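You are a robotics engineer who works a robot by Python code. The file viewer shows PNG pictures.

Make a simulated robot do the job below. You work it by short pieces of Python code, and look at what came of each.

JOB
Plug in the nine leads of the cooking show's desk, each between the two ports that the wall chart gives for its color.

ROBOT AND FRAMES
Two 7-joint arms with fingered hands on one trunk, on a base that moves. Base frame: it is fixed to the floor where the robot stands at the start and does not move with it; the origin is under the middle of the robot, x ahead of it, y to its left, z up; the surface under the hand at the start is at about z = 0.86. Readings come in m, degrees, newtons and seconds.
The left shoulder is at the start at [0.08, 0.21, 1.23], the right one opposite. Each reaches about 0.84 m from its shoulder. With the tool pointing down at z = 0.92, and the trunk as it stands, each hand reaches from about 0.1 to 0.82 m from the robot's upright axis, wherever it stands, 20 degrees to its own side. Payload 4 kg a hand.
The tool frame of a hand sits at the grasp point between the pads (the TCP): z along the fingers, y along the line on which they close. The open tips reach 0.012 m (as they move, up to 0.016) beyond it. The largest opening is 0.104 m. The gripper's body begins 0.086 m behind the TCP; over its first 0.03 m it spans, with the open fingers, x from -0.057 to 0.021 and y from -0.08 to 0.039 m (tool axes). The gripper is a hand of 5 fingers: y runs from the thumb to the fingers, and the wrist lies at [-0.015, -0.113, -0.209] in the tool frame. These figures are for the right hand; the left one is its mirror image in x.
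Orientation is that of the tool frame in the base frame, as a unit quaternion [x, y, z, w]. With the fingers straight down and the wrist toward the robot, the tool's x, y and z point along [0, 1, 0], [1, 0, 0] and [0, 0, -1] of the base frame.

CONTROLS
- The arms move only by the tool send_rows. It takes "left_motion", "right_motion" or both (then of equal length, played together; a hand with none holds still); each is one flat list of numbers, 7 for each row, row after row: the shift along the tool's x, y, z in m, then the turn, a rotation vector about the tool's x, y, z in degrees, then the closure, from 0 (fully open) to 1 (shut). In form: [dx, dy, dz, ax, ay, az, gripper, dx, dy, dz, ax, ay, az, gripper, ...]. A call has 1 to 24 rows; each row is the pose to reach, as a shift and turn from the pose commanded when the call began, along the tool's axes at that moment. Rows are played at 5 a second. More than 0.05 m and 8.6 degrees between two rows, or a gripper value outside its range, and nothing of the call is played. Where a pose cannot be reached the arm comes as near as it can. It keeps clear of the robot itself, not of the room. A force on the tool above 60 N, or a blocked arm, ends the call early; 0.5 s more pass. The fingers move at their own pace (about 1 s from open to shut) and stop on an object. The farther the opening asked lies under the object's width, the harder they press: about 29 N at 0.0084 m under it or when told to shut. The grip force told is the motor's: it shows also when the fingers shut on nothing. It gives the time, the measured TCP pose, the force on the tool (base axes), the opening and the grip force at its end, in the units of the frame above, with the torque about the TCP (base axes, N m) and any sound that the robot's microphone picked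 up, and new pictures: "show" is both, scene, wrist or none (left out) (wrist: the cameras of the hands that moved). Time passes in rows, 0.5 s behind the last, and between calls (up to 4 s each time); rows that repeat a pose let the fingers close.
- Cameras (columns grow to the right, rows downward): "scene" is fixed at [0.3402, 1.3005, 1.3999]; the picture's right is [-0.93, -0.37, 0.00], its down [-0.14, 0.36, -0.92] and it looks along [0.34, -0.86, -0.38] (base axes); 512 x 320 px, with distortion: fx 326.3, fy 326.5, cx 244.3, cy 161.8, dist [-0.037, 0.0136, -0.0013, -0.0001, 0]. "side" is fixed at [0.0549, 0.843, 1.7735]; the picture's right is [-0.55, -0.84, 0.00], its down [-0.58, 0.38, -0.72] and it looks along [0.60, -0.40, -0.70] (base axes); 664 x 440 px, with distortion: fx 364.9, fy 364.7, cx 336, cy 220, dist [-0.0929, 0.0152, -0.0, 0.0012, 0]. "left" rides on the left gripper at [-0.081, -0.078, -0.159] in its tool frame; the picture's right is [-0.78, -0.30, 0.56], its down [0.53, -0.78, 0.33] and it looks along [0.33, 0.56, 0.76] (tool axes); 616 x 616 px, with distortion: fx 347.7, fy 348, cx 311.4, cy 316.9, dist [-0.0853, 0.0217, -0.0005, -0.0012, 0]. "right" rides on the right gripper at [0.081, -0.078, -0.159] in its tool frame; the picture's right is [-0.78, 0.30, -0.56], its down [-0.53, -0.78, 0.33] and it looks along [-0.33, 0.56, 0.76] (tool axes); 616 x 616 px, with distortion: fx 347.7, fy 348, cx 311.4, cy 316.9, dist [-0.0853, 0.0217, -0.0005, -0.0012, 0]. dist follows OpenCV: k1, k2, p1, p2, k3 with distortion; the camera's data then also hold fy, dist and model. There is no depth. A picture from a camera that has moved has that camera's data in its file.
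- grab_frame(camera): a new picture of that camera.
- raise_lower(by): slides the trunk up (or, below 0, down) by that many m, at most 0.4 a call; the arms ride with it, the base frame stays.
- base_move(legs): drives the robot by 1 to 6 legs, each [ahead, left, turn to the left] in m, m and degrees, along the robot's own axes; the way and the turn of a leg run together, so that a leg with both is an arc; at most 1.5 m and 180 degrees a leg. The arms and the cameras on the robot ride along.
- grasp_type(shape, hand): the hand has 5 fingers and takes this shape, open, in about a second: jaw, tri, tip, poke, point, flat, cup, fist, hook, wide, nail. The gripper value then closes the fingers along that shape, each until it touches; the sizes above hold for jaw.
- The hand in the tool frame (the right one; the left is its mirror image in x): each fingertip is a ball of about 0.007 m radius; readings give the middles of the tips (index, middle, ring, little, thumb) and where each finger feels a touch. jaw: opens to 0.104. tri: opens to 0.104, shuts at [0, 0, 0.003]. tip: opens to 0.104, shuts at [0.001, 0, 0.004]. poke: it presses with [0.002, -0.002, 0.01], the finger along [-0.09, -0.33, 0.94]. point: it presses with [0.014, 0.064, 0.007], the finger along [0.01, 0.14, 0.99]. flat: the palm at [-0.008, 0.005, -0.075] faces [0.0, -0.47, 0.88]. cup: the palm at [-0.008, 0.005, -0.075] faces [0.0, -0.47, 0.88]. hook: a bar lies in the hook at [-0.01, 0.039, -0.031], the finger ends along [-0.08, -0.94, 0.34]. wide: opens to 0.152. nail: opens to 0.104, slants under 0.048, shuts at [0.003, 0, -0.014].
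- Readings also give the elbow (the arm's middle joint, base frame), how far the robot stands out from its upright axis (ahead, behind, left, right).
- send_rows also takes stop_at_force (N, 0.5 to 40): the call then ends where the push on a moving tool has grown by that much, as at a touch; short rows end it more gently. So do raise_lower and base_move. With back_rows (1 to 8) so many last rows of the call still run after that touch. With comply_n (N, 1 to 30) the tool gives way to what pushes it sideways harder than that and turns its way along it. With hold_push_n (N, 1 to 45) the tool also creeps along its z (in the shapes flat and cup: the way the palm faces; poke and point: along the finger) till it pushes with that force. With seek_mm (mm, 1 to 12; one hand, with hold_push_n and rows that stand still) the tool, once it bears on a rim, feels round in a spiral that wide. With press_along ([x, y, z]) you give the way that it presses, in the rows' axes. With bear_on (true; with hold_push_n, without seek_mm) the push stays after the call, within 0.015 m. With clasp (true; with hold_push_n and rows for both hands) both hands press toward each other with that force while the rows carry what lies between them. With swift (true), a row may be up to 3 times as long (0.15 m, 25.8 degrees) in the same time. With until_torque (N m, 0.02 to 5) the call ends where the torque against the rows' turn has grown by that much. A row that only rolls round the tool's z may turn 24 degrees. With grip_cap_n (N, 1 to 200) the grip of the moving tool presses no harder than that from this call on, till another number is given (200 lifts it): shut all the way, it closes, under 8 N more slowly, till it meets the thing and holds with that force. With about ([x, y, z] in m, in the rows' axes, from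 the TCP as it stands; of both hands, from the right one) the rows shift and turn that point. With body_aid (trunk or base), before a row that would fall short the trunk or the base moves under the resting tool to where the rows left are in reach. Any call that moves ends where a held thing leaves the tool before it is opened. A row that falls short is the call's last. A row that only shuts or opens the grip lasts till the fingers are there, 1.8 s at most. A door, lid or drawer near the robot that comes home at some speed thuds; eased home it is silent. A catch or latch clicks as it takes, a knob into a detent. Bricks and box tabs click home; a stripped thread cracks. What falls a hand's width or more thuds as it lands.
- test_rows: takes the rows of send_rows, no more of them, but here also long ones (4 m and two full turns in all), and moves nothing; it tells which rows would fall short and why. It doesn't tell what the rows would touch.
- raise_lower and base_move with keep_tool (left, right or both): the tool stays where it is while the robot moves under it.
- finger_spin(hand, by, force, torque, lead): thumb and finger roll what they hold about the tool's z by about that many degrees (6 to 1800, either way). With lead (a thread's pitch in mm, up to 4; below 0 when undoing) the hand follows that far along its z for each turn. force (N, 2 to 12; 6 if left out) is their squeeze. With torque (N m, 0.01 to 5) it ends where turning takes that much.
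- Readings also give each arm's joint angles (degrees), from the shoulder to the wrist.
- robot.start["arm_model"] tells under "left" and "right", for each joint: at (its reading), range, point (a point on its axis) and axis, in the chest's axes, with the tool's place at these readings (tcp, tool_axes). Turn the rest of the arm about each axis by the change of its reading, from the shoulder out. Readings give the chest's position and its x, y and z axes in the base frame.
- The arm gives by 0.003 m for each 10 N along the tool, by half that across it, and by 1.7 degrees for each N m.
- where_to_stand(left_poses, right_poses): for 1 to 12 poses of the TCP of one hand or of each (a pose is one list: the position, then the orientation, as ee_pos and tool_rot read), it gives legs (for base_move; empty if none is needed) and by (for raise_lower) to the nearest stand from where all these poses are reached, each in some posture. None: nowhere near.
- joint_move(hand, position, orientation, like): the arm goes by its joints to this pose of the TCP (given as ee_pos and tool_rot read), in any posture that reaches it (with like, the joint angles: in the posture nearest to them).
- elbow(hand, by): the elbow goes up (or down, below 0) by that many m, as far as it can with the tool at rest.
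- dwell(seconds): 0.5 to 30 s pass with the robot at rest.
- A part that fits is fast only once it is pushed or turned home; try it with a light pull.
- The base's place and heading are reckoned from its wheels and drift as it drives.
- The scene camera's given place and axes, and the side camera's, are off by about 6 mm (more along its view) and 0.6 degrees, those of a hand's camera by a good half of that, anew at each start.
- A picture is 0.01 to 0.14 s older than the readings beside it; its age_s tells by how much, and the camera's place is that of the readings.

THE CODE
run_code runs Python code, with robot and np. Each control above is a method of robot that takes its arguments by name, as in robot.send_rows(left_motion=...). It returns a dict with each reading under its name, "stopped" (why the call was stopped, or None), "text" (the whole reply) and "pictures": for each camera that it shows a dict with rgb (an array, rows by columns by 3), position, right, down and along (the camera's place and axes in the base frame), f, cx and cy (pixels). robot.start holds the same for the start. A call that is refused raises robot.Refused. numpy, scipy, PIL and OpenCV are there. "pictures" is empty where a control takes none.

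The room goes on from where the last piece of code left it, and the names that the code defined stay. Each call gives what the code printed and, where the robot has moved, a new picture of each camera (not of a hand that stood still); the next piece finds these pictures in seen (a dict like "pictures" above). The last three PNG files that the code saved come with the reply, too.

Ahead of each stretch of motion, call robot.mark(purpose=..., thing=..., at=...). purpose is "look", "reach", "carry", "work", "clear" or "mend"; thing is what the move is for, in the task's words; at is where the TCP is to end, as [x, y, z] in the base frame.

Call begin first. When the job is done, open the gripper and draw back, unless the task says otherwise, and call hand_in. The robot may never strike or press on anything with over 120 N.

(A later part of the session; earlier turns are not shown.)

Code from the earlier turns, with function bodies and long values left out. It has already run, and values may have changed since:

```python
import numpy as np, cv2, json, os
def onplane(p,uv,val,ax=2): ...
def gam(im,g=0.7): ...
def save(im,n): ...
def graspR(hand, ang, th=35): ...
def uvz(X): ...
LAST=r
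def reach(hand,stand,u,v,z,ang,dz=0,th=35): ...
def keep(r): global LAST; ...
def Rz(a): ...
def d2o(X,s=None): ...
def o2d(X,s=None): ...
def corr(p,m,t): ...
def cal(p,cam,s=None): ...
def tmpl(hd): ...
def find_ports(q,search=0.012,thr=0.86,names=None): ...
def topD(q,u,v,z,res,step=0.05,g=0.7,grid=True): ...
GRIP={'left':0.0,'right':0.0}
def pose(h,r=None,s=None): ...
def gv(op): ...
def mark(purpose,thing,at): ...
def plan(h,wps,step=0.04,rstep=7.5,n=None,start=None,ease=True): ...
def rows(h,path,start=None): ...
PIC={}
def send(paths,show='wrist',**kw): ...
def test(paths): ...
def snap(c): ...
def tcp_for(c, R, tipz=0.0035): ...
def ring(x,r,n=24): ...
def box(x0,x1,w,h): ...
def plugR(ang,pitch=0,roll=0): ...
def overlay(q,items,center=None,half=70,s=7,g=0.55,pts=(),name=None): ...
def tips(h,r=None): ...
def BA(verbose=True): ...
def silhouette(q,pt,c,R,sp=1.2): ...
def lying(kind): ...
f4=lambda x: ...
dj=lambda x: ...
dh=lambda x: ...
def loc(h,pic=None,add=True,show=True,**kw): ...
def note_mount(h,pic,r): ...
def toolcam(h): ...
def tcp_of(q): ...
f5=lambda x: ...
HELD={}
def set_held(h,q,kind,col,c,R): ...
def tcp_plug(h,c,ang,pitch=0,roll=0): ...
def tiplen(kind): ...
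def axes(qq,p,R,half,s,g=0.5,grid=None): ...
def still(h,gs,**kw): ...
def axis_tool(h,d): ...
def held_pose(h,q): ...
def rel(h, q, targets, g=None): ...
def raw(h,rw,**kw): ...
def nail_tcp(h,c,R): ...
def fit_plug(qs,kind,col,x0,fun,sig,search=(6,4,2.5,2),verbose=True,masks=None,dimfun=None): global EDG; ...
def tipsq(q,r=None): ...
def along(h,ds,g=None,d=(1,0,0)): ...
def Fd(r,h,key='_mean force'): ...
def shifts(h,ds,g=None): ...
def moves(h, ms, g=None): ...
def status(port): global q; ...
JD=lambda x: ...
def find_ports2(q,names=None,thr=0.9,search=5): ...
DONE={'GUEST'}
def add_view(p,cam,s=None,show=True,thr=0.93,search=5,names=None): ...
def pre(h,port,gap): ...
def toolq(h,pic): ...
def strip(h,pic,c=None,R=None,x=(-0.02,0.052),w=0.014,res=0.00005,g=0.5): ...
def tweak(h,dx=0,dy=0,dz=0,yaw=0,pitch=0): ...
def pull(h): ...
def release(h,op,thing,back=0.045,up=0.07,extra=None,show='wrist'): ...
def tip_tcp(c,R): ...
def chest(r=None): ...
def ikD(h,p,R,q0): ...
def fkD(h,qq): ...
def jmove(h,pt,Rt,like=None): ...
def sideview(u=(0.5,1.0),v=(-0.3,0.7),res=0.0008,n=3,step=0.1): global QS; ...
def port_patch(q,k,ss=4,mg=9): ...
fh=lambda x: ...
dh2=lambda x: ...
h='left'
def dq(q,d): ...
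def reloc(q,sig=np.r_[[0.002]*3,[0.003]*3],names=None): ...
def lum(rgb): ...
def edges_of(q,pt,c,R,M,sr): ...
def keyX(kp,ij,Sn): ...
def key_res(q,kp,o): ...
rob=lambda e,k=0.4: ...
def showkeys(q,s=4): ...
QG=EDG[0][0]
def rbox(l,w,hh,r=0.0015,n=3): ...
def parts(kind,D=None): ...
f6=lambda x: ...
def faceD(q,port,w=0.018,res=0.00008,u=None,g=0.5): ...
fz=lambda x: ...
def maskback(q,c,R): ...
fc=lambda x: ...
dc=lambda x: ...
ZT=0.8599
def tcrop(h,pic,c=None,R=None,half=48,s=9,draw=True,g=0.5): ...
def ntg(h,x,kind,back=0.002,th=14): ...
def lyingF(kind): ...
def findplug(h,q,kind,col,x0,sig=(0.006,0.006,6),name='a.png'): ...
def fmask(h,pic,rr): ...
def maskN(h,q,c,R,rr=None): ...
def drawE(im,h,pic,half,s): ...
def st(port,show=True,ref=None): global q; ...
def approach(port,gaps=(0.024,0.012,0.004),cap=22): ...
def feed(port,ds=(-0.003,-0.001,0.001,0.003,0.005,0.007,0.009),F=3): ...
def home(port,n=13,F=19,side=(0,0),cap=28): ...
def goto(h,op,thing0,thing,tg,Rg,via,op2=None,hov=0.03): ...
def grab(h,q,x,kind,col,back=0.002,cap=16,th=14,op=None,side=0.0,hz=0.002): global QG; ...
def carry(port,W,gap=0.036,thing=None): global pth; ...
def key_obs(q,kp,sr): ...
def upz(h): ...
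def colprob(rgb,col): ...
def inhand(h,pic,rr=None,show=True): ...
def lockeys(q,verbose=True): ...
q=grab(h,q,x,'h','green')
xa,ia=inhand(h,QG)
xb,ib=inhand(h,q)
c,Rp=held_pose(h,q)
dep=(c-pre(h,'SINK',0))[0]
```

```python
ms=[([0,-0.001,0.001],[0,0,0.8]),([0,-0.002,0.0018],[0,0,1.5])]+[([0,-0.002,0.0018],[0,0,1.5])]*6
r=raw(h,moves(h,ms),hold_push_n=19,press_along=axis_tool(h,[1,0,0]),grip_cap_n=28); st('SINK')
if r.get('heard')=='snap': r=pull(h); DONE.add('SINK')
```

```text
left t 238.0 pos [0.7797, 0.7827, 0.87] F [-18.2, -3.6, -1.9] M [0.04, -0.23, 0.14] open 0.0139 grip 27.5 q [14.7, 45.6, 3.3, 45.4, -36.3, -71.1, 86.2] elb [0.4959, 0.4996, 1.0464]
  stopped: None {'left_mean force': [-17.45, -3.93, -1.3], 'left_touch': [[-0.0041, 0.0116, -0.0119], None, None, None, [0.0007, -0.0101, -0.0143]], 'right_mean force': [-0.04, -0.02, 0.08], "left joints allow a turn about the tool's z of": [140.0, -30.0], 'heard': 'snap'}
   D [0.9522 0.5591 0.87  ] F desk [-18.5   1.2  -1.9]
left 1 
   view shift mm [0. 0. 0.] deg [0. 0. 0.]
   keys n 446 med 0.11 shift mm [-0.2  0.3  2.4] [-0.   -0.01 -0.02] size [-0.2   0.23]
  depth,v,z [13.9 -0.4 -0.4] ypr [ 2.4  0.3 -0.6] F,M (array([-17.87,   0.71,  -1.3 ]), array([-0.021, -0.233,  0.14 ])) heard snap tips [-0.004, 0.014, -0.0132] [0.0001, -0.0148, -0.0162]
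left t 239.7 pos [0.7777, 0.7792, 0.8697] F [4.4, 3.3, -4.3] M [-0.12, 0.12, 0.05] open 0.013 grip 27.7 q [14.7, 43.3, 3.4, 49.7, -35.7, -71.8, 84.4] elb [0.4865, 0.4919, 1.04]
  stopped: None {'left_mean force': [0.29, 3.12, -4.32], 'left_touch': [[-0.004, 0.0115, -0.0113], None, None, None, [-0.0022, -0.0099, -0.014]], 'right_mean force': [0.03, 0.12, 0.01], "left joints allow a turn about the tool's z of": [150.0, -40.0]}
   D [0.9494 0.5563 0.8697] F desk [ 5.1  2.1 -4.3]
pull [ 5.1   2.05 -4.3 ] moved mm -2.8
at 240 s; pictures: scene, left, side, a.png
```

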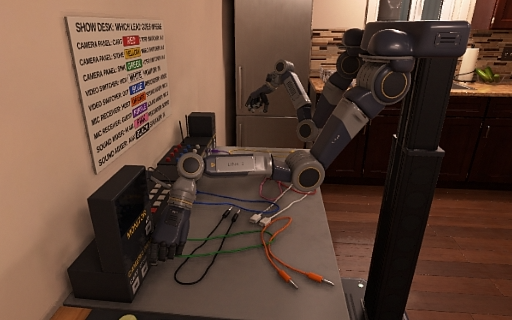

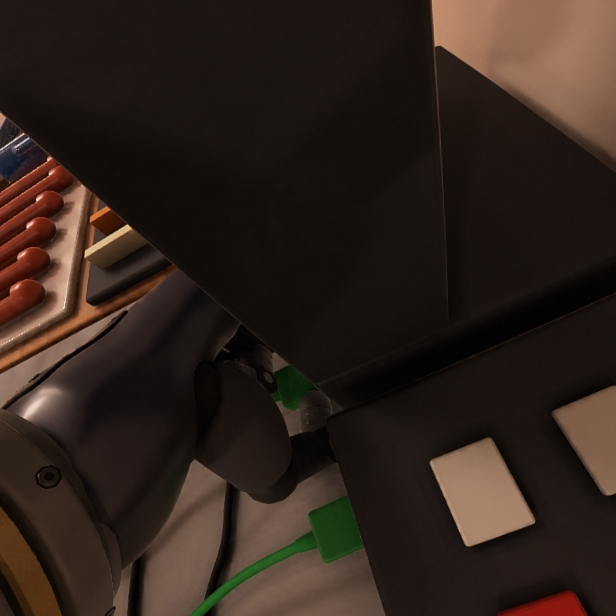

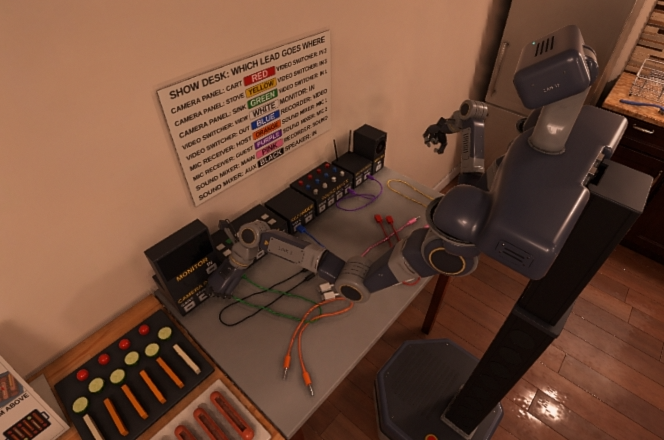

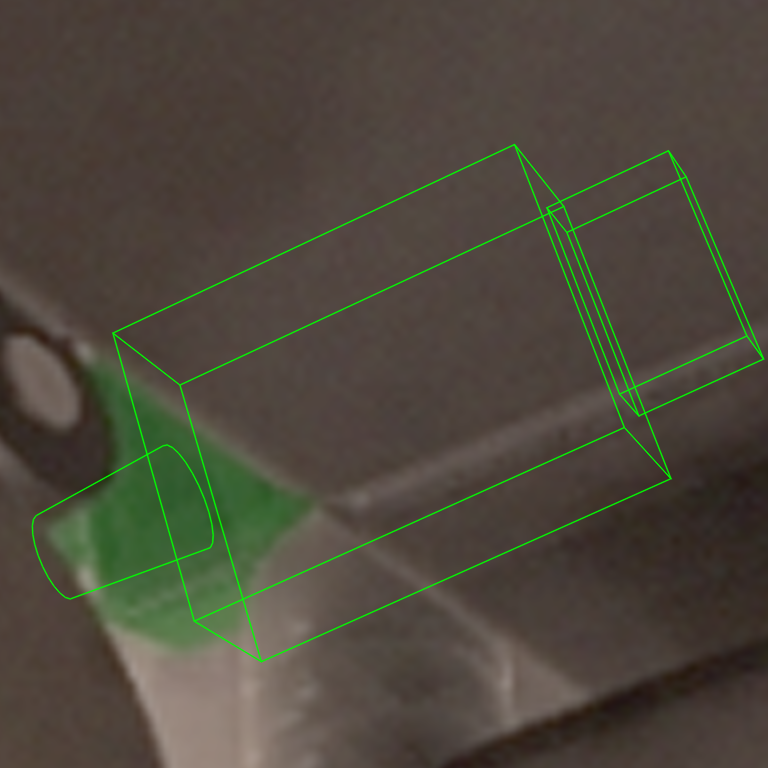

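```python
im=sideview(u=(0.74,0.88),v=(0.25,0.42),res=0.0003,step=0.02); save(im,'b.png')
x0=[0.790,0.340,-98]
tg,Rg=ntg(h,x0,'j',back=0.002); p,R=pose(h)
q=goto(h,0.029,'green lead, second plug','black lead, first plug',tg,Rg,[(p+[-0.055,-0.003,0.055],graspR(h,0,14)),([0.835,0.46,0.935],graspR(h,-45,14))],op2=0.021,hov=0.045)
x=findplug(h,q,'j','black',x0); save(topD(q,(0.66,0.9),(0.22,0.46),ZT+0.006,0.00025,step=0.02,g=0.55),'c.png')
```

```text
left t 242.2 pos [0.7671, 0.7761, 0.8987] F [-0.5, 0.1, -0.1] M [0.02, -0.01, 0.0] open 0.0294 grip 0.0 q [14.6, 42.1, 3.8, 56.5, -34.9, -76.0, 81.0] elb [0.4818, 0.4926, 1.0344]
  stopped: None {"left joints allow a turn about the tool's z of": [160.0, -50.0]}
   D [0.9383 0.556  0.8987] err mm [-3.  -0.3  5. ] deg [ 0.2 -0.5  0. ] rows 4
left t 245.8 pos [0.6822, 0.5287, 0.8959] F [0.2, -0.8, 0.7] M [0.0, 0.01, 0.03] open 0.0206 grip 0.0 q [21.8, 8.6, 0.3, 102.4, 27.5, -82.8, -21.2] elb [0.3416, 0.4184, 0.9674]
  stopped: None {"left joints allow a turn about the tool's z of": [180.0, -100.0]}
   D [0.7925 0.3389 0.8959] err mm [ 0.9 -1.5 -1.1] deg [0.3 0.1 0.1] rows 16
left 1 VIEW(0.4,1.0|0.99) SOUND(0.2,1.1|0.99) MAIN(-0.3,1.2|0.98) AUX(-0.4,1.4|0.99)
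   view shift mm [0.2 0.1 0.7] deg [0.06 0.03 0.04]
   keys n 680 med 0.1 shift mm [-0.2  0.   0.1] [-0.02  0.01 -0.  ] size [0.26 0.09]
black fit [   0.7901    0.3435 -100.1968] n 57 inl 48 med px 0.31
crop origin 258 335 scale 6
at 246 s; pictures: scene, left, side, b.png, a.png, c.png
```

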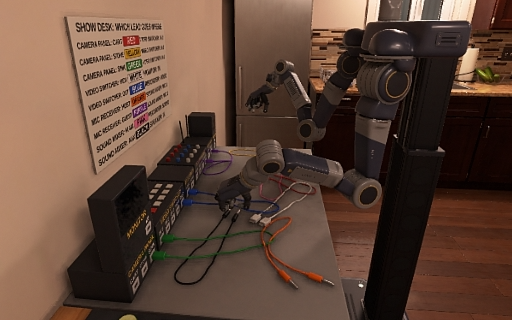

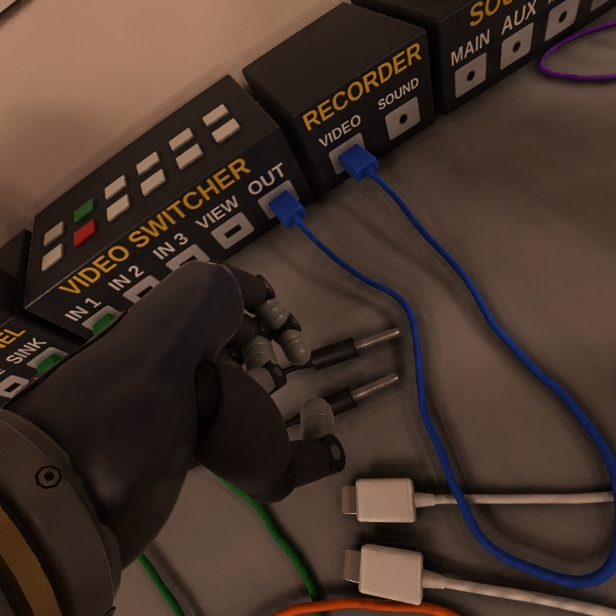

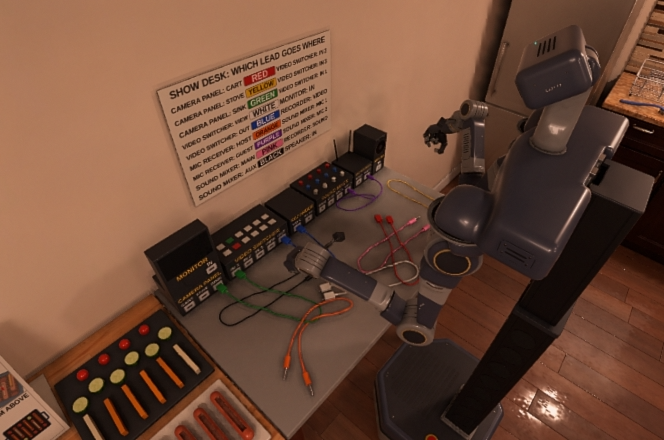

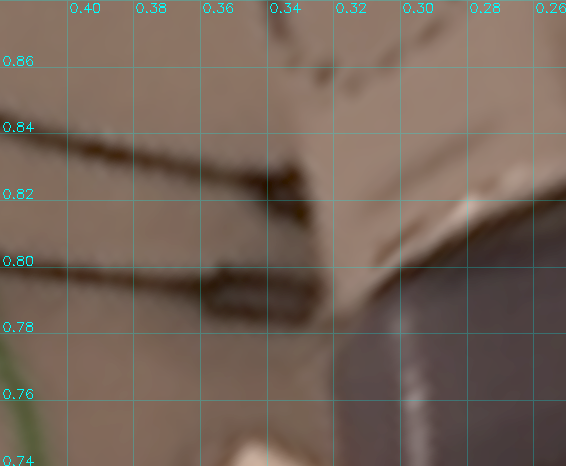

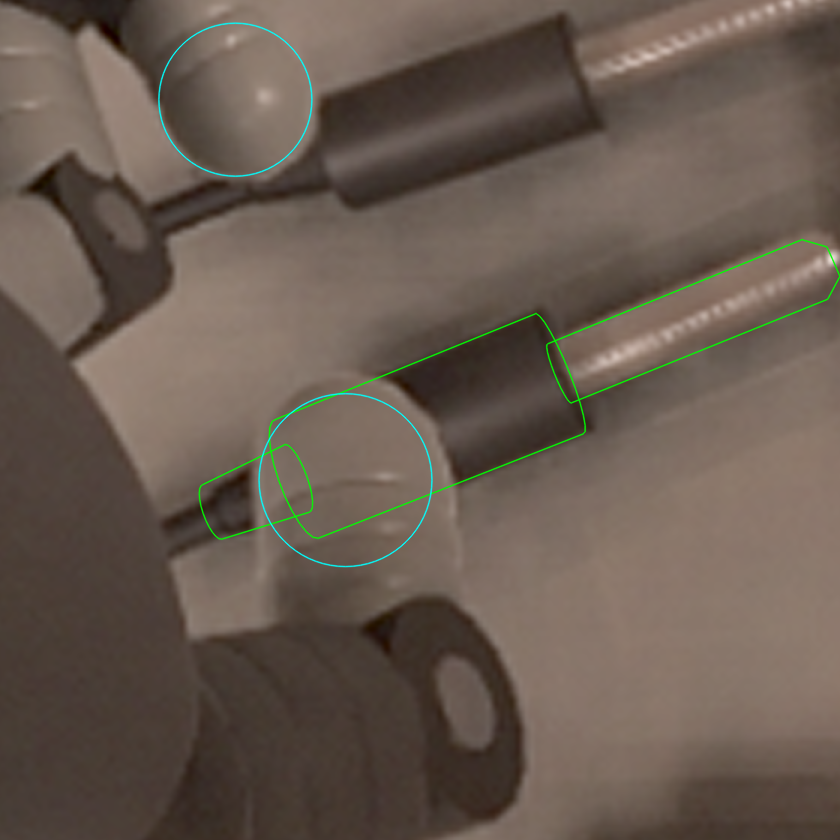

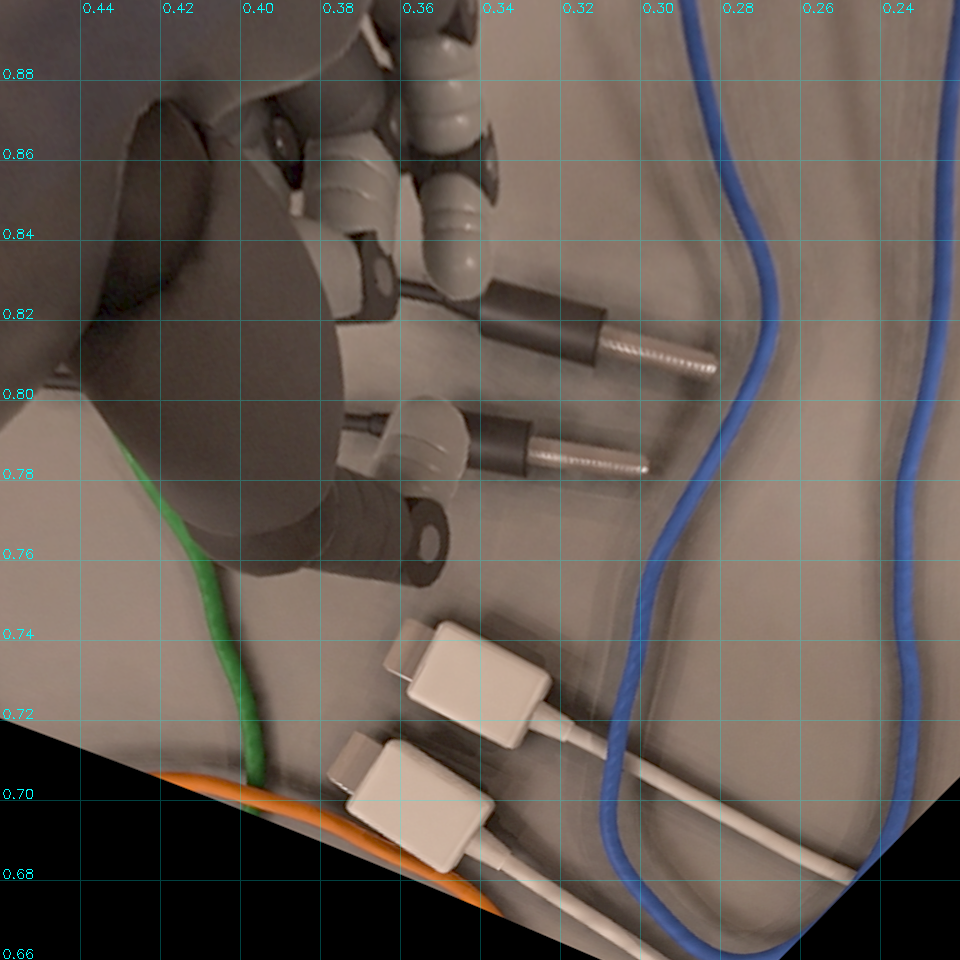

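```python
xBn=x.copy()
for stn in [(0.33,0.1,-20),(0.33,0.1,-35),(0.33,0.1,-50),(0.30,0.0,-20),(0.30,0.0,-35),(0.28,-0.1,0),(0.28,-0.1,-15),(0.28,-0.1,-30),(0.27,-0.2,0),(0.27,-0.2,-15),(0.27,-0.3,0)]:
    print(stn,'SPK',[reach('left',stn,0.95,-0.242,0.87,0,dz=dz,th=14) for dz in (0.04,-0.03,-0.1)],'pre',[reach('left',stn,0.88,-0.242,0.87,0,dz=dz,th=14) for dz in (0.04,-0.03,-0.1)],'AUX',[reach('left',stn,0.95,0.052,0.87,0,dz=dz,th=14) for dz in (0.04,-0.03,-0.1)],'yelL',[reach('left',stn,0.62,-0.18,0.853,-185,dz=dz,th=14) for dz in (0.04,-0.03)],'R pick',[reach('right',stn,0.85,0.12,0.853,85,dz=dz,th=14) for dz in (0.04,-0.03)])
qs=cal(snap('side'),'side'); qc=cal(snap('scene'),'scene')
print(onplane(qs,np.array([470,180]),0),onplane(qs,np.array([620,222]),0),onplane(qc,np.array([330,178]),0),onplane(qc,np.array([480,182]),0))
```

```text
(0.33, 0.1, -20) SPK [-1, -1, -1] pre [-1, -1, -1] AUX [23, 20, 18] yelL [49, 43] R pick [58, 46]
(0.33, 0.1, -35) SPK [-1, -1, -1] pre [-1, -1, -1] AUX [25, 25, 24] yelL [42, 35] R pick [42, 52]
(0.33, 0.1, -50) SPK [-1, -1, -1] pre [-1, -1, -1] AUX [27, 28, 28] yelL [36, 27] R pick [20, 34]
(0.3, 0.0, -20) SPK [-1, -1, -1] pre [-1, -1, -1] AUX [27, 25, 24] yelL [36, 32] R pick [31, 42]
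(0.3, 0.0, -35) SPK [-1, -1, -1] pre [-1, 0, 5] AUX [29, 28, 29] yelL [29, 21] R pick [-1, 17]
(0.28, -0.1, 0) SPK [-1, -1, -1] pre [-1, -1, -1] AUX [13, 27, 22] yelL [34, 33] R pick [25, 37]
(0.28, -0.1, -15) SPK [-1, -1, -1] pre [-1, -1, 0] AUX [32, 28, 26] yelL [24, 23] R pick [-1, -1]
(0.28, -0.1, -30) SPK [-1, -1, 11] pre [19, 16, 14] AUX [33, 30, 30] yelL [17, 8] R pick [-1, -1]
(0.27, -0.2, 0) SPK [-1, -1, -1] pre [-1, -1, 7] AUX [22, 31, 26] yelL [23, 27] R pick [-1, -1]
(0.27, -0.2, -15) SPK [-1, -1, 8] pre [22, 19, 17] AUX [37, 32, 29] yelL [9, 10] R pick [-1, -1]
(0.27, -0.3, 0) SPK [-1, -1, -1] pre [26, 21, 19] AUX [25, 36, 31] yelL [15, 25] R pick [-1, -1]
[ 0.9906 -1.6356  0.    ] [-0.0905 -1.9447  0.    ] [ 0.1302 -1.8418  0.    ] [-1.3349 -1.8968  0.    ]
at 246 s; pictures: none, as the robot has not moved
```

```python
tasks=[('left','AUX',0.95,0.052,0.87,0,14),('left','MAIN',0.95,0.10,0.87,0,14),('left','VIEW',0.95,0.345,0.885,0,14),('left','IN2',0.95,0.441,0.87,0,14),('left','MON',0.95,0.558,0.95,0,14),('left','CART',0.95,0.658,0.885,0,36),('left','W1',0.729,0.34,0.87,62,14),('left','W2',0.70,0.355,0.853,62,14),('left','P2',0.636,-0.083,0.853,-98,14),('left','Ra',0.79,-0.01,0.87,-33,36),('left','YL',0.62,-0.18,0.853,-185,14),('left','over',0.76,-0.27,1.14,-85,14),
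('right','SPK',0.95,-0.242,0.87,0,14),('right','HOST',0.95,-0.111,0.87,0,14),('right','MIC1',0.95,0.004,0.87,0,14),('right','O1',0.64,0.57,0.853,117,14),('right','B2',0.82,0.13,0.853,85,14)]
for stn in [(0.33,0.1,0),(0.33,0.1,-10),(0.33,0.1,-15),(0.33,0.1,-20),(0.35,0.1,-15),(0.35,0.15,-20),(0.35,0.2,-25),(0.35,0.05,0),(0.35,0.0,0),(0.33,0.3,0)]:
    print(stn,' '.join('%s:%d'%(t[1],reach(t[0],stn,*t[2:6],dz=0.0,th=t[6])) for t in tasks))
```

```text
(0.33, 0.1, 0) AUX:-1 MAIN:3 VIEW:29 IN2:34 MON:34 CART:55 W1:21 W2:24 P2:32 Ra:27 YL:50 over:18 SPK:43 HOST:36 MIC1:29 O1:-1 B2:44
(0.33, 0.1, -10) AUX:14 MAIN:21 VIEW:29 IN2:34 MON:35 CART:62 W1:24 W2:26 P2:30 Ra:24 YL:48 over:17 SPK:42 HOST:35 MIC1:12 O1:-1 B2:46
(0.33, 0.1, -15) AUX:20 MAIN:22 VIEW:29 IN2:34 MON:35 CART:64 W1:16 W2:19 P2:29 Ra:22 YL:47 over:14 SPK:34 HOST:26 MIC1:-1 O1:-1 B2:47
(0.33, 0.1, -20) AUX:21 MAIN:23 VIEW:29 IN2:35 MON:37 CART:65 W1:17 W2:20 P2:29 Ra:20 YL:45 over:12 SPK:23 HOST:11 MIC1:-1 O1:-1 B2:48
(0.35, 0.1, -15) AUX:19 MAIN:22 VIEW:28 IN2:33 MON:35 CART:65 W1:17 W2:20 P2:27 Ra:19 YL:47 over:12 SPK:42 HOST:35 MIC1:11 O1:-1 B2:45
(0.35, 0.15, -20) AUX:18 MAIN:21 VIEW:27 IN2:30 MON:33 CART:62 W1:18 W2:20 P2:25 Ra:19 YL:50 over:18 SPK:32 HOST:31 MIC1:12 O1:-1 B2:46
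(0.35, 0.2, -25) AUX:16 MAIN:19 VIEW:26 IN2:28 MON:32 CART:59 W1:18 W2:21 P2:25 Ra:21 YL:53 over:5 SPK:16 HOST:22 MIC1:8 O1:28 B2:47
(0.35, 0.05, 0) AUX:20 MAIN:22 VIEW:30 IN2:36 MON:36 CART:52 W1:25 W2:26 P2:33 Ra:25 YL:46 over:13 SPK:40 HOST:33 MIC1:26 O1:-1 B2:42
(0.35, 0.0, 0) AUX:22 MAIN:24 VIEW:32 IN2:39 MON:40 CART:40 W1:26 W2:27 P2:33 Ra:27 YL:41 over:7 SPK:37 HOST:30 MIC1:16 O1:-1 B2:42
(0.33, 0.3, 0) AUX:-1 MAIN:-1 VIEW:22 IN2:26 MON:27 CART:49 W1:9 W2:12 P2:35 Ra:-1 YL:-1 over:-1 SPK:39 HOST:47 MIC1:40 O1:45 B2:42
at 246 s; pictures: none, as the robot has not moved
```

```python
x=xBn; tg,Rg=ntg(h,x,'j',back=0.002); ax=plugR(x[2])[:,0]
top_=tg+[0,0,0.0125]
mark('work','black lead, first plug: slide it clear of its neighbours',top_-ax*0.025)
g=gv(0.001)
r=raw(h,rel(h,q,[(top_+[0,0,0.018],Rg),(top_+[0,0,0.008],Rg),(top_+[0,0,0.002],Rg)],g))
r=raw(h,shifts(h,[[0,0,0],[0,0,0]]+[-ax*s for s in (0.004,0.010,0.017,0.023,0.026)]),hold_push_n=2,press_along=axis_tool(h,[0,0,-1]))
r=raw(h,shifts(h,[[0,0,0.006],[0,0,0.010]],gv(0.021))); note_mount(h,PIC[h],r)
q=lockeys(loc(h,add=False))
x=findplug(h,q,'j','black',[x[0]-ax[0]*0.023,x[1]-ax[1]*0.023,x[2]]); save(topD(q,(0.66,0.9),(0.22,0.46),ZT+0.006,0.00025,step=0.02,g=0.55),'c.png')
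```

```text
left t 246.9 pos [0.6801, 0.5321, 0.8676] F [-0.6, -0.2, 2.2] M [-0.01, 0.03, 0.0] open 0.0009 grip 4.6 q [22.7, 7.5, 1.0, 97.3, 30.3, -79.3, -27.2] elb [0.3381, 0.4131, 0.9692]
  stopped: None {'left_touch': [[-0.0005, -0.0013, -0.007], None, None, None, [0.0021, -0.0056, -0.0064]], "left joints allow a turn about the tool's z of": [170.0, -110.0]}
   D [0.7913 0.3427 0.8676] F desk [-0.6 -0.   2.2]
left t 248.8 pos [0.6784, 0.5593, 0.8641] F [1.7, 0.0, -0.6] M [0.02, 0.02, -0.01] open 0.0 grip 19.2 q [25.1, 10.3, 2.8, 94.0, 31.7, -81.0, -31.1] elb [0.3446, 0.4229, 0.9714]
  stopped: None {"left joints allow a turn about the tool's z of": [160.0, -220.0]}
   D [0.7967 0.3695 0.8641] F desk [ 1.6 -0.4 -0.6]
left t 249.7 pos [0.6782, 0.5584, 0.8754] F [0.3, -0.9, 0.4] M [0.05, 0.0, 0.0] open 0.0217 grip 0.0 q [25.0, 10.9, 2.8, 95.4, 31.4, -82.6, -29.9] elb [0.3486, 0.4282, 0.9749]
  stopped: None {"left joints allow a turn about the tool's z of": [160.0, -110.0]}
   D [0.7963 0.3686 0.8754] F desk [ 0.1 -0.9  0.4]
left 1 IN2(0.1,0.7|0.98) IN3(0.2,0.7|0.99) VIEW(0.1,0.7|0.99) SOUND(0.1,0.6|0.99) MAIN(0.1,0.6|0.99)
   view shift mm [ 0.4 -0.2  0.2] deg [ 0.02 -0.01  0.01]
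   keys n 726 med 0.12 shift mm [-0.3 -0.1  0.3] [-0.03  0.03 -0.01] size [0.32 0.09]
black fit [   0.7975    0.3644 -117.5888] n 32 inl 15 med px 0.81
crop origin 256 315 scale 6
at 250 s; pictures: scene, left, side, a.png, c.png
```

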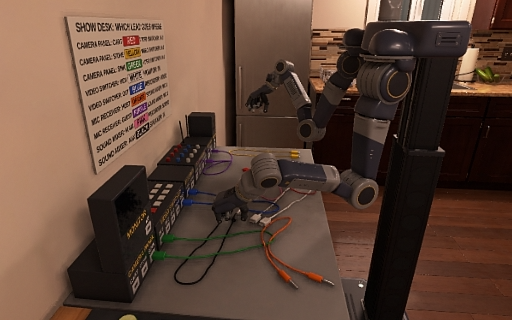

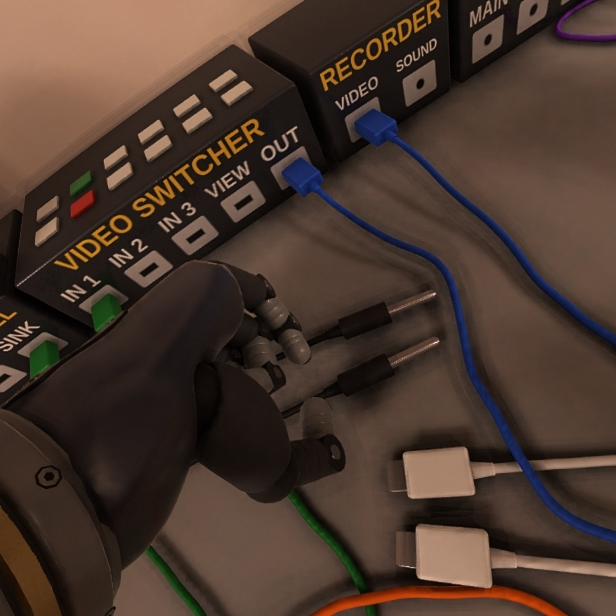

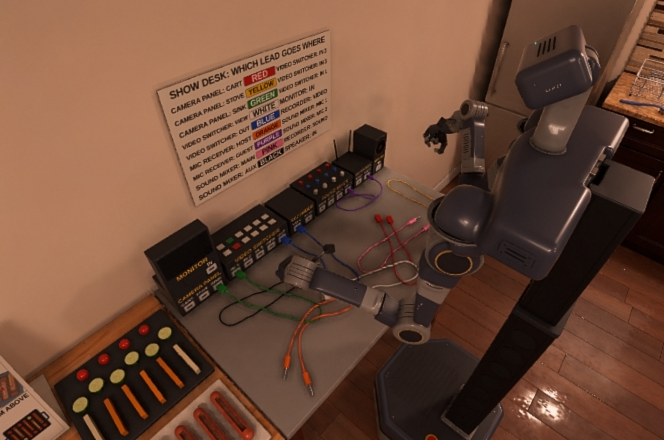

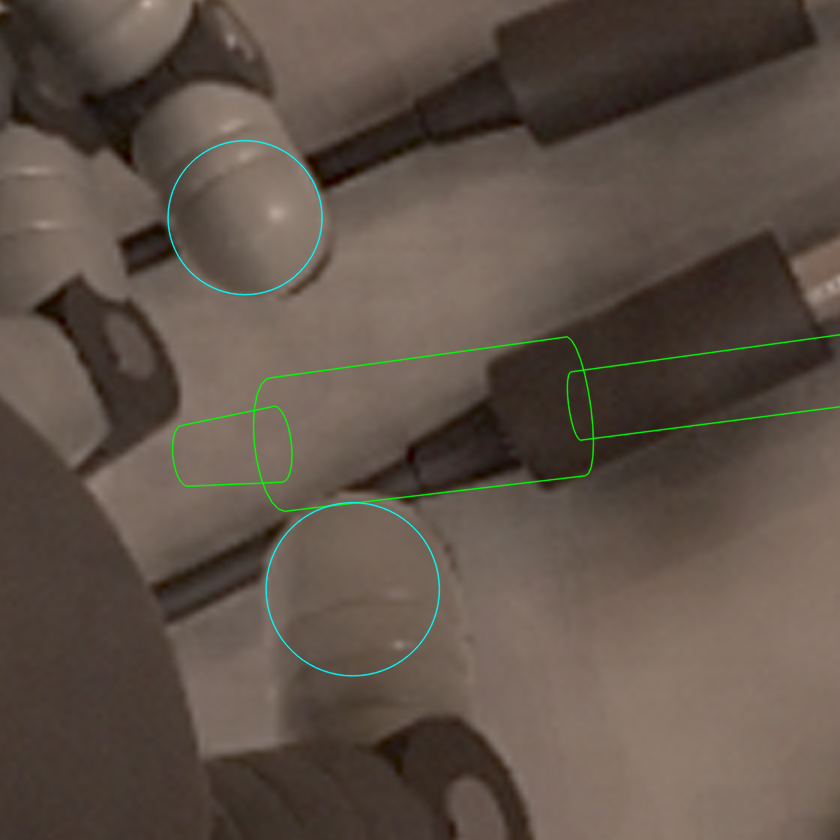

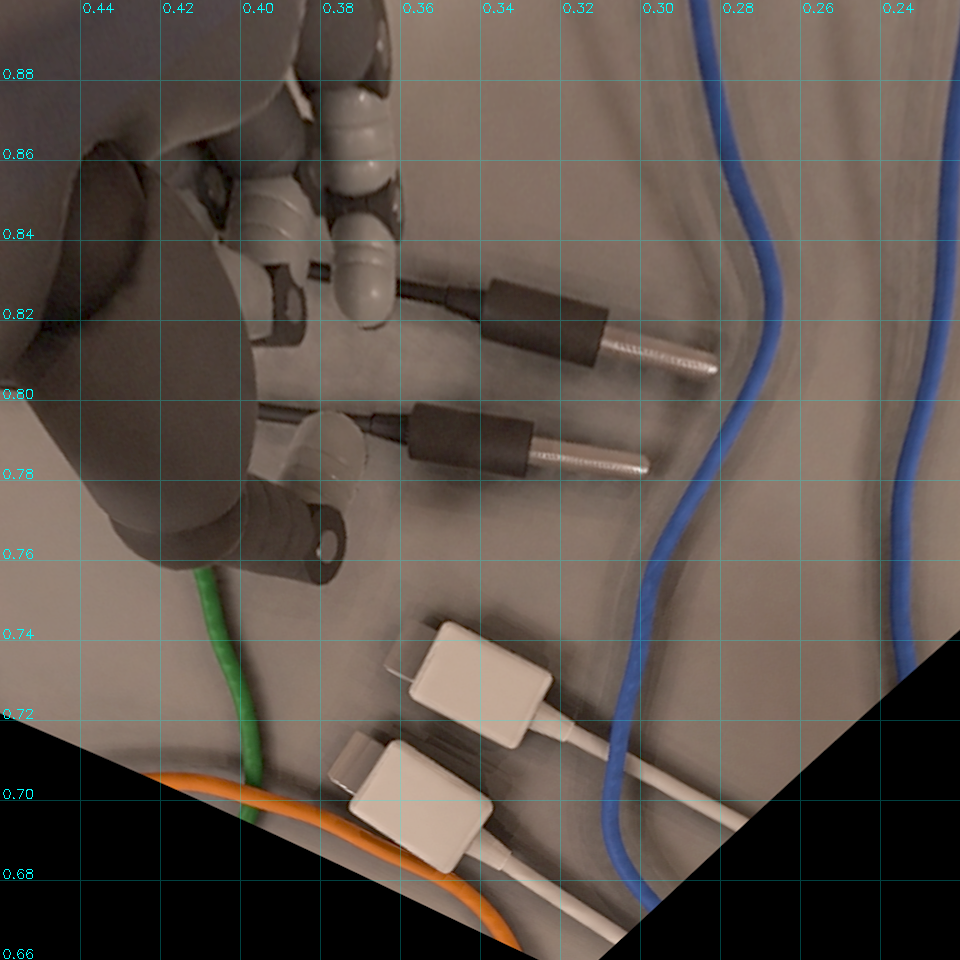

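```python
x=findplug(h,q,'j','black',xBn); tg,Rg=ntg(h,x,'j',back=0.0205); ax=plugR(x[2])[:,0]
mark('mend','black lead, first plug: draw it clear of its neighbours',tg-ax*0.024)
g=gv(0.016)
r=raw(h,rel(h,q,[(tg+[0,0,0.012],Rg),(tg+[0,0,0.005],Rg),(tg+[0,0,0.0025],Rg)],g))
r=still(h,[g,1,1],hold_push_n=2,press_along=axis_tool(h,[0,0,-1]),grip_cap_n=8)
save(gam(PIC[h]['rgb'][280:500,210:430],0.5).repeat(4,0).repeat(4,1),'b.png')
```

```text
black fit [  0.7898   0.3424 -99.3696] n 105 inl 99 med px 0.27
crop origin 295 304 scale 6
left t 250.8 pos [0.6786, 0.5521, 0.8538] F [-0.1, 0.7, 0.9] M [-0.02, -0.05, 0.02] open 0.0146 grip 0.0 q [24.1, 8.5, 2.3, 94.1, 30.7, -78.3, -30.4] elb [0.3379, 0.4184, 0.9696]
  stopped: None {"left joints allow a turn about the tool's z of": [160.0, -220.0]}
   D [0.795  0.3624 0.8538] F desk [0.1 0.7 0.9]
left t 252.6 pos [0.6787, 0.552, 0.8537] F [1.5, -1.0, 2.3] M [0.04, -0.05, 0.0] open 0.003 grip 6.7 q [24.1, 8.5, 2.2, 94.0, 30.8, -78.3, -30.4] elb [0.3379, 0.4184, 0.9696]
  stopped: None {'left_mean force': [0.37, -0.01, 1.27], 'left_touch': [[-0.0041, 0.0008, -0.0128], None, None, None, [-0.0034, -0.0044, -0.014]], 'right_mean force': [0.16, -0.22, 0.09], "left joints allow a turn about the tool's z of": [160.0, -220.0]}
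   D [0.7951 0.3623 0.8537] tips [-0.0046, 0.0063, -0.0137] [-0.003, -0.0107, -0.0156]
at 253 s; pictures: scene, left, side, a.png, b.png
```

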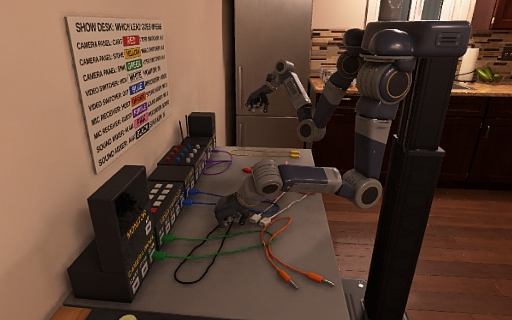

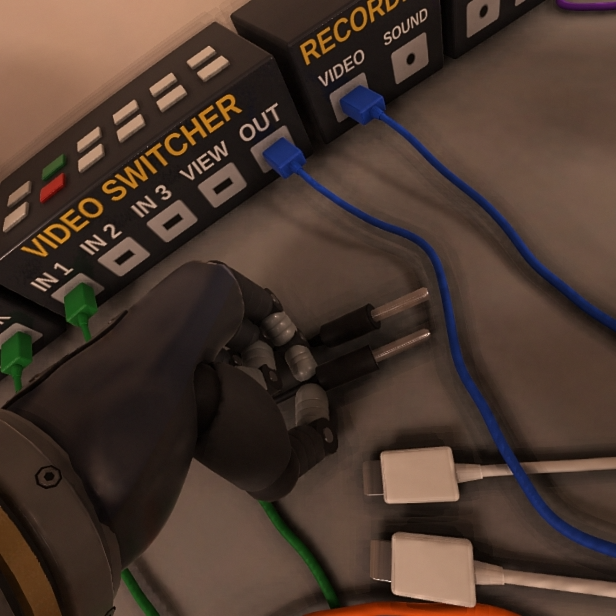

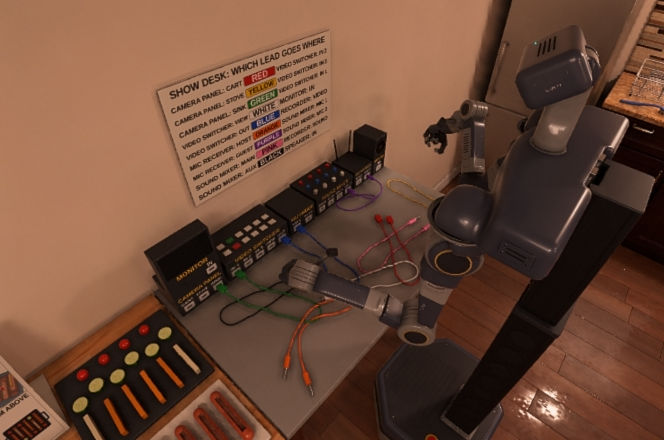

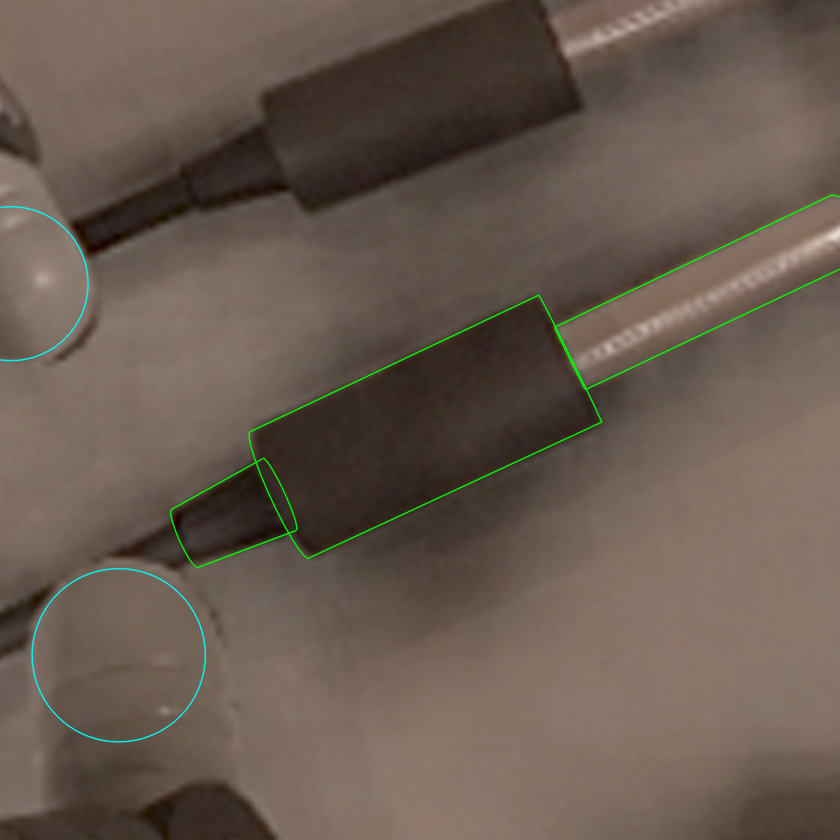

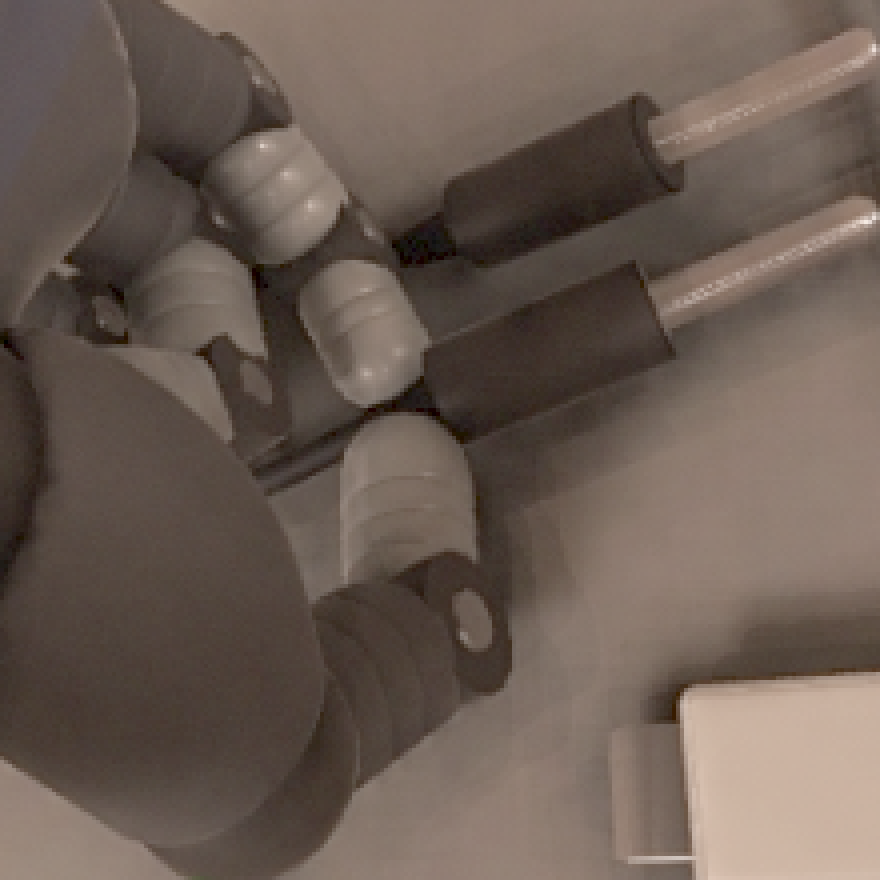

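```python
up=np.array([0,0,0.0015]); g=gv(0.022)
rw=shifts(h,[-ax*0.005+up,-ax*0.014+up,-ax*0.022+up,-ax*0.025+up],1)+shifts(h,[-ax*0.025+up,-ax*0.025+up*1.5,-ax*0.016+up*2,-ax*0.007+up*2],g)
r=raw(h,rw); note_mount(h,PIC[h],r)
q=lockeys(loc(h,add=False))
x=findplug(h,q,'j','black',[x[0]-ax[0]*0.024,x[1]-ax[1]*0.024,x[2]]); print((ntg(h,x,'j')[0]-tcp_of(q)[0])*1e3)
```

```text
left t 255.4 pos [0.6765, 0.5567, 0.856] F [0.4, -0.1, 0.4] M [-0.01, -0.02, 0.0] open 0.0222 grip 0.1 q [24.6, 9.3, 2.8, 93.7, 30.9, -79.3, -31.1] elb [0.3411, 0.4197, 0.9702]
  stopped: None {"left joints allow a turn about the tool's z of": [160.0, -220.0]}
   D [0.7942 0.3674 0.856 ] F desk [ 0.4 -0.2  0.4]
left 1 IN2(-1.6,0.3|0.99) IN3(-1.4,0.2|0.99) VIEW(-1.4,0.2|0.99) SOUND(-0.9,0.0|0.99)
   view shift mm [ 0.2 -0.8 -0.6] deg [ 0.01  0.04 -0.02]
   keys n 751 med 0.11 shift mm [-0.3 -0.   0.3] [-0.03  0.01  0.01] size [0.42 0.04]
black fit [   0.792     0.3678 -102.9446] n 79 inl 72 med px 0.18
crop origin 242 316 scale 6
[-1.6641  0.1676 -5.1058]
at 255 s; pictures: scene, left, side, a.png
```

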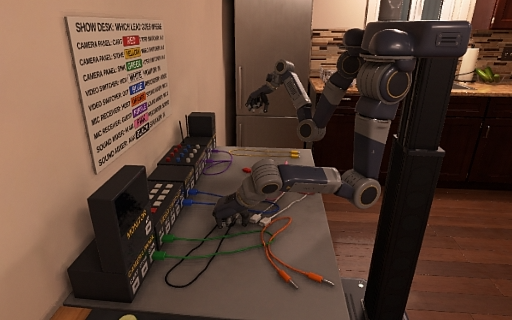

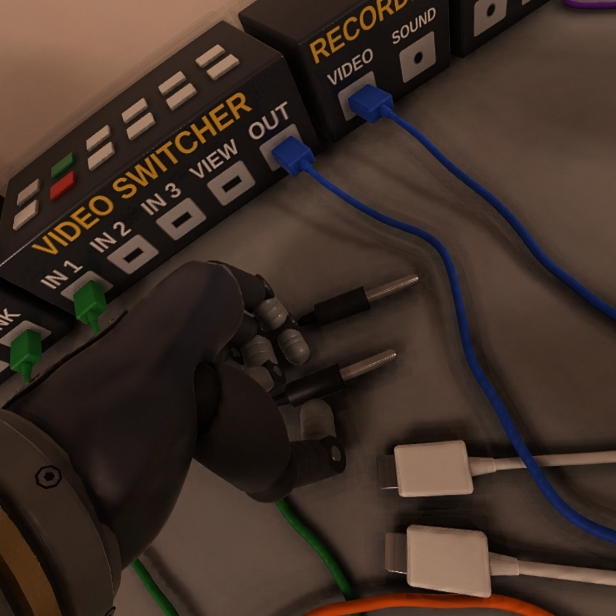

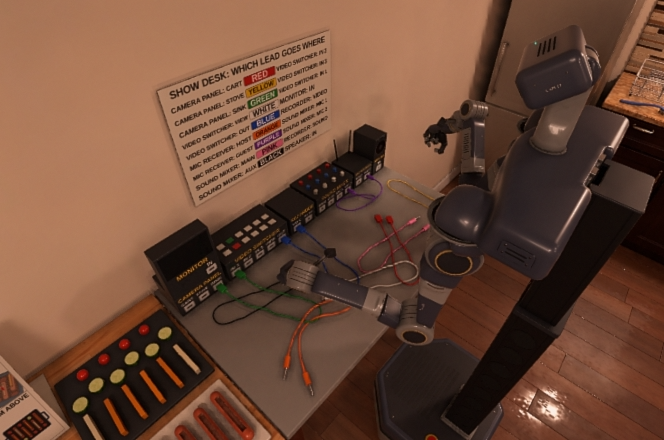

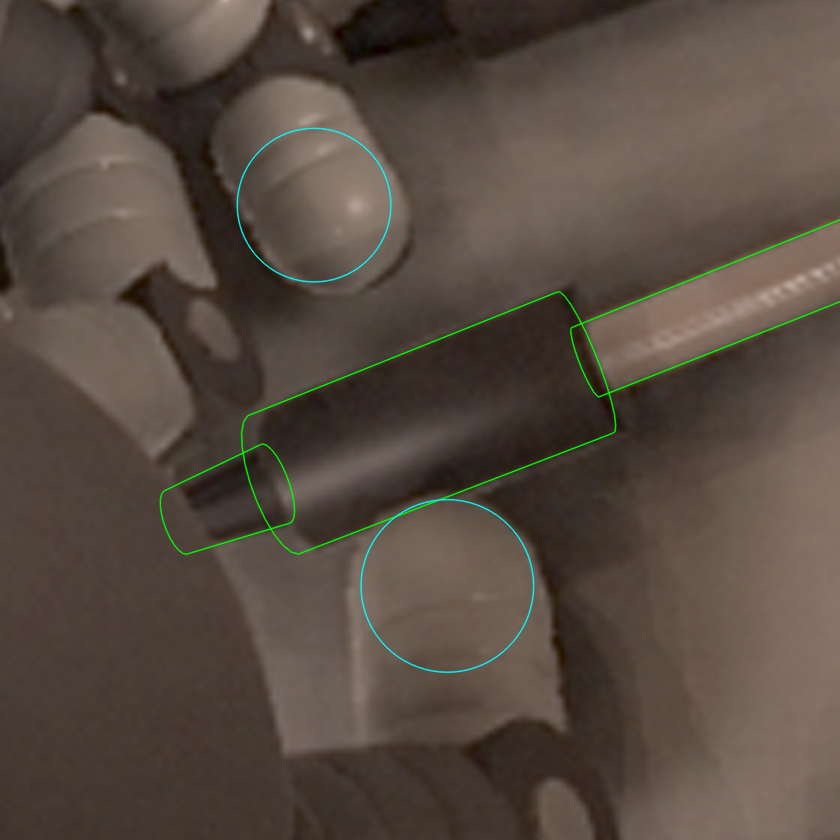

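```python
def shut(h,x,kind,col,cap=16,pre_rows=2):
    global QG
    g=GRIP[h]
    r=still(h,[g]*pre_rows+[1,1,1],hold_push_n=3,press_along=axis_tool(h,[0,0,-1]),grip_cap_n=cap); note_mount(h,PIC[h],r)
    q=loc(h,add=False); q=lockeys(q); QG=q
    f=lyingF(kind); c,R=f(x)
    x2=fit_plug(q,'r' if kind=='h' else 'j',col,x,f,[0.002,0.002,3],search=(4,2.5,2),masks=[maskN(h,q,c,R) if kind=='h' else fmask(h,q,LAST)])
    c,R=f(x2); set_held(h,q,kind,col,c,R); hf,s=(56,8) if kind=='h' else (64,7); save(drawE(tcrop(h,q,half=hf,s=s),h,q,hf,s),'a.png'); print('up',upz(h)); return q
tg,Rg=ntg(h,x,'j',back=0.001)
mark('reach','black lead, first plug',tg)
r=raw(h,rel(h,q,[(tg+[0,0,0.002],Rg)]))
q=shut(h,x,'j','black',cap=14); save(strip(h,q),'b.png')
```

```text
left t 256.2 pos [0.6759, 0.5576, 0.8533] F [0.8, 0.4, 2.2] M [-0.01, 0.0, 0.0] open 0.0222 grip 0.0 q [25.2, 9.8, 3.0, 92.4, 32.6, -80.1, -34.9] elb [0.3455, 0.4226, 0.9731]
  stopped: None {'left_touch': [None, None, None, None, [0.0015, -0.022, -0.0076]], "left joints allow a turn about the tool's z of": [160.0, -120.0]}
   D [0.7939 0.3685 0.8533] F desk [0.9 0.2 2.2]
left t 258.2 pos [0.6764, 0.5573, 0.853] F [1.8, 0.4, 2.1] M [0.03, -0.07, 0.0] open 0.0081 grip 14.4 q [25.1, 9.7, 3.0, 92.3, 32.7, -79.9, -35.0] elb [0.3441, 0.4236, 0.971]
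  stopped: None {'left_mean force': [0.68, 0.4, 2.86], 'left_touch': [[-0.0025, 0.0061, -0.0139], None, None, None, [-0.0019, -0.0074, -0.0155]], 'right_mean force': [0.11, -0.02, -0.06], "left joints allow a turn about the tool's z of": [160.0, -120.0]}
   D [0.7943 0.368  0.853 ] tips [-0.0036, 0.0102, -0.0148] [-0.0018, -0.0126, -0.0165]
left 1 IN2(0.3,1.4|0.99) IN3(0.4,1.3|0.99) VIEW(0.3,1.3|0.99) SOUND(0.2,1.5|0.99)
   view shift mm [ 0.5 -0.3  0.6] deg [ 0.05  0.01 -0.  ]
   keys n 712 med 0.13 shift mm [-0.2 -0.   0.3] [-0.05  0.04 -0.  ] size [0.45 0.04]
black fit [   0.7934    0.3668 -103.7071] n 50 inl 41 med px 0.19
in hand: centre [ -4.1  -0.9 -12.3] skew yaw,pitch(-up),roll [-1.  -0.2 -0.5]
up 0.012925400893301991
at 258 s; pictures: scene, left, side, a.png, b.png
```

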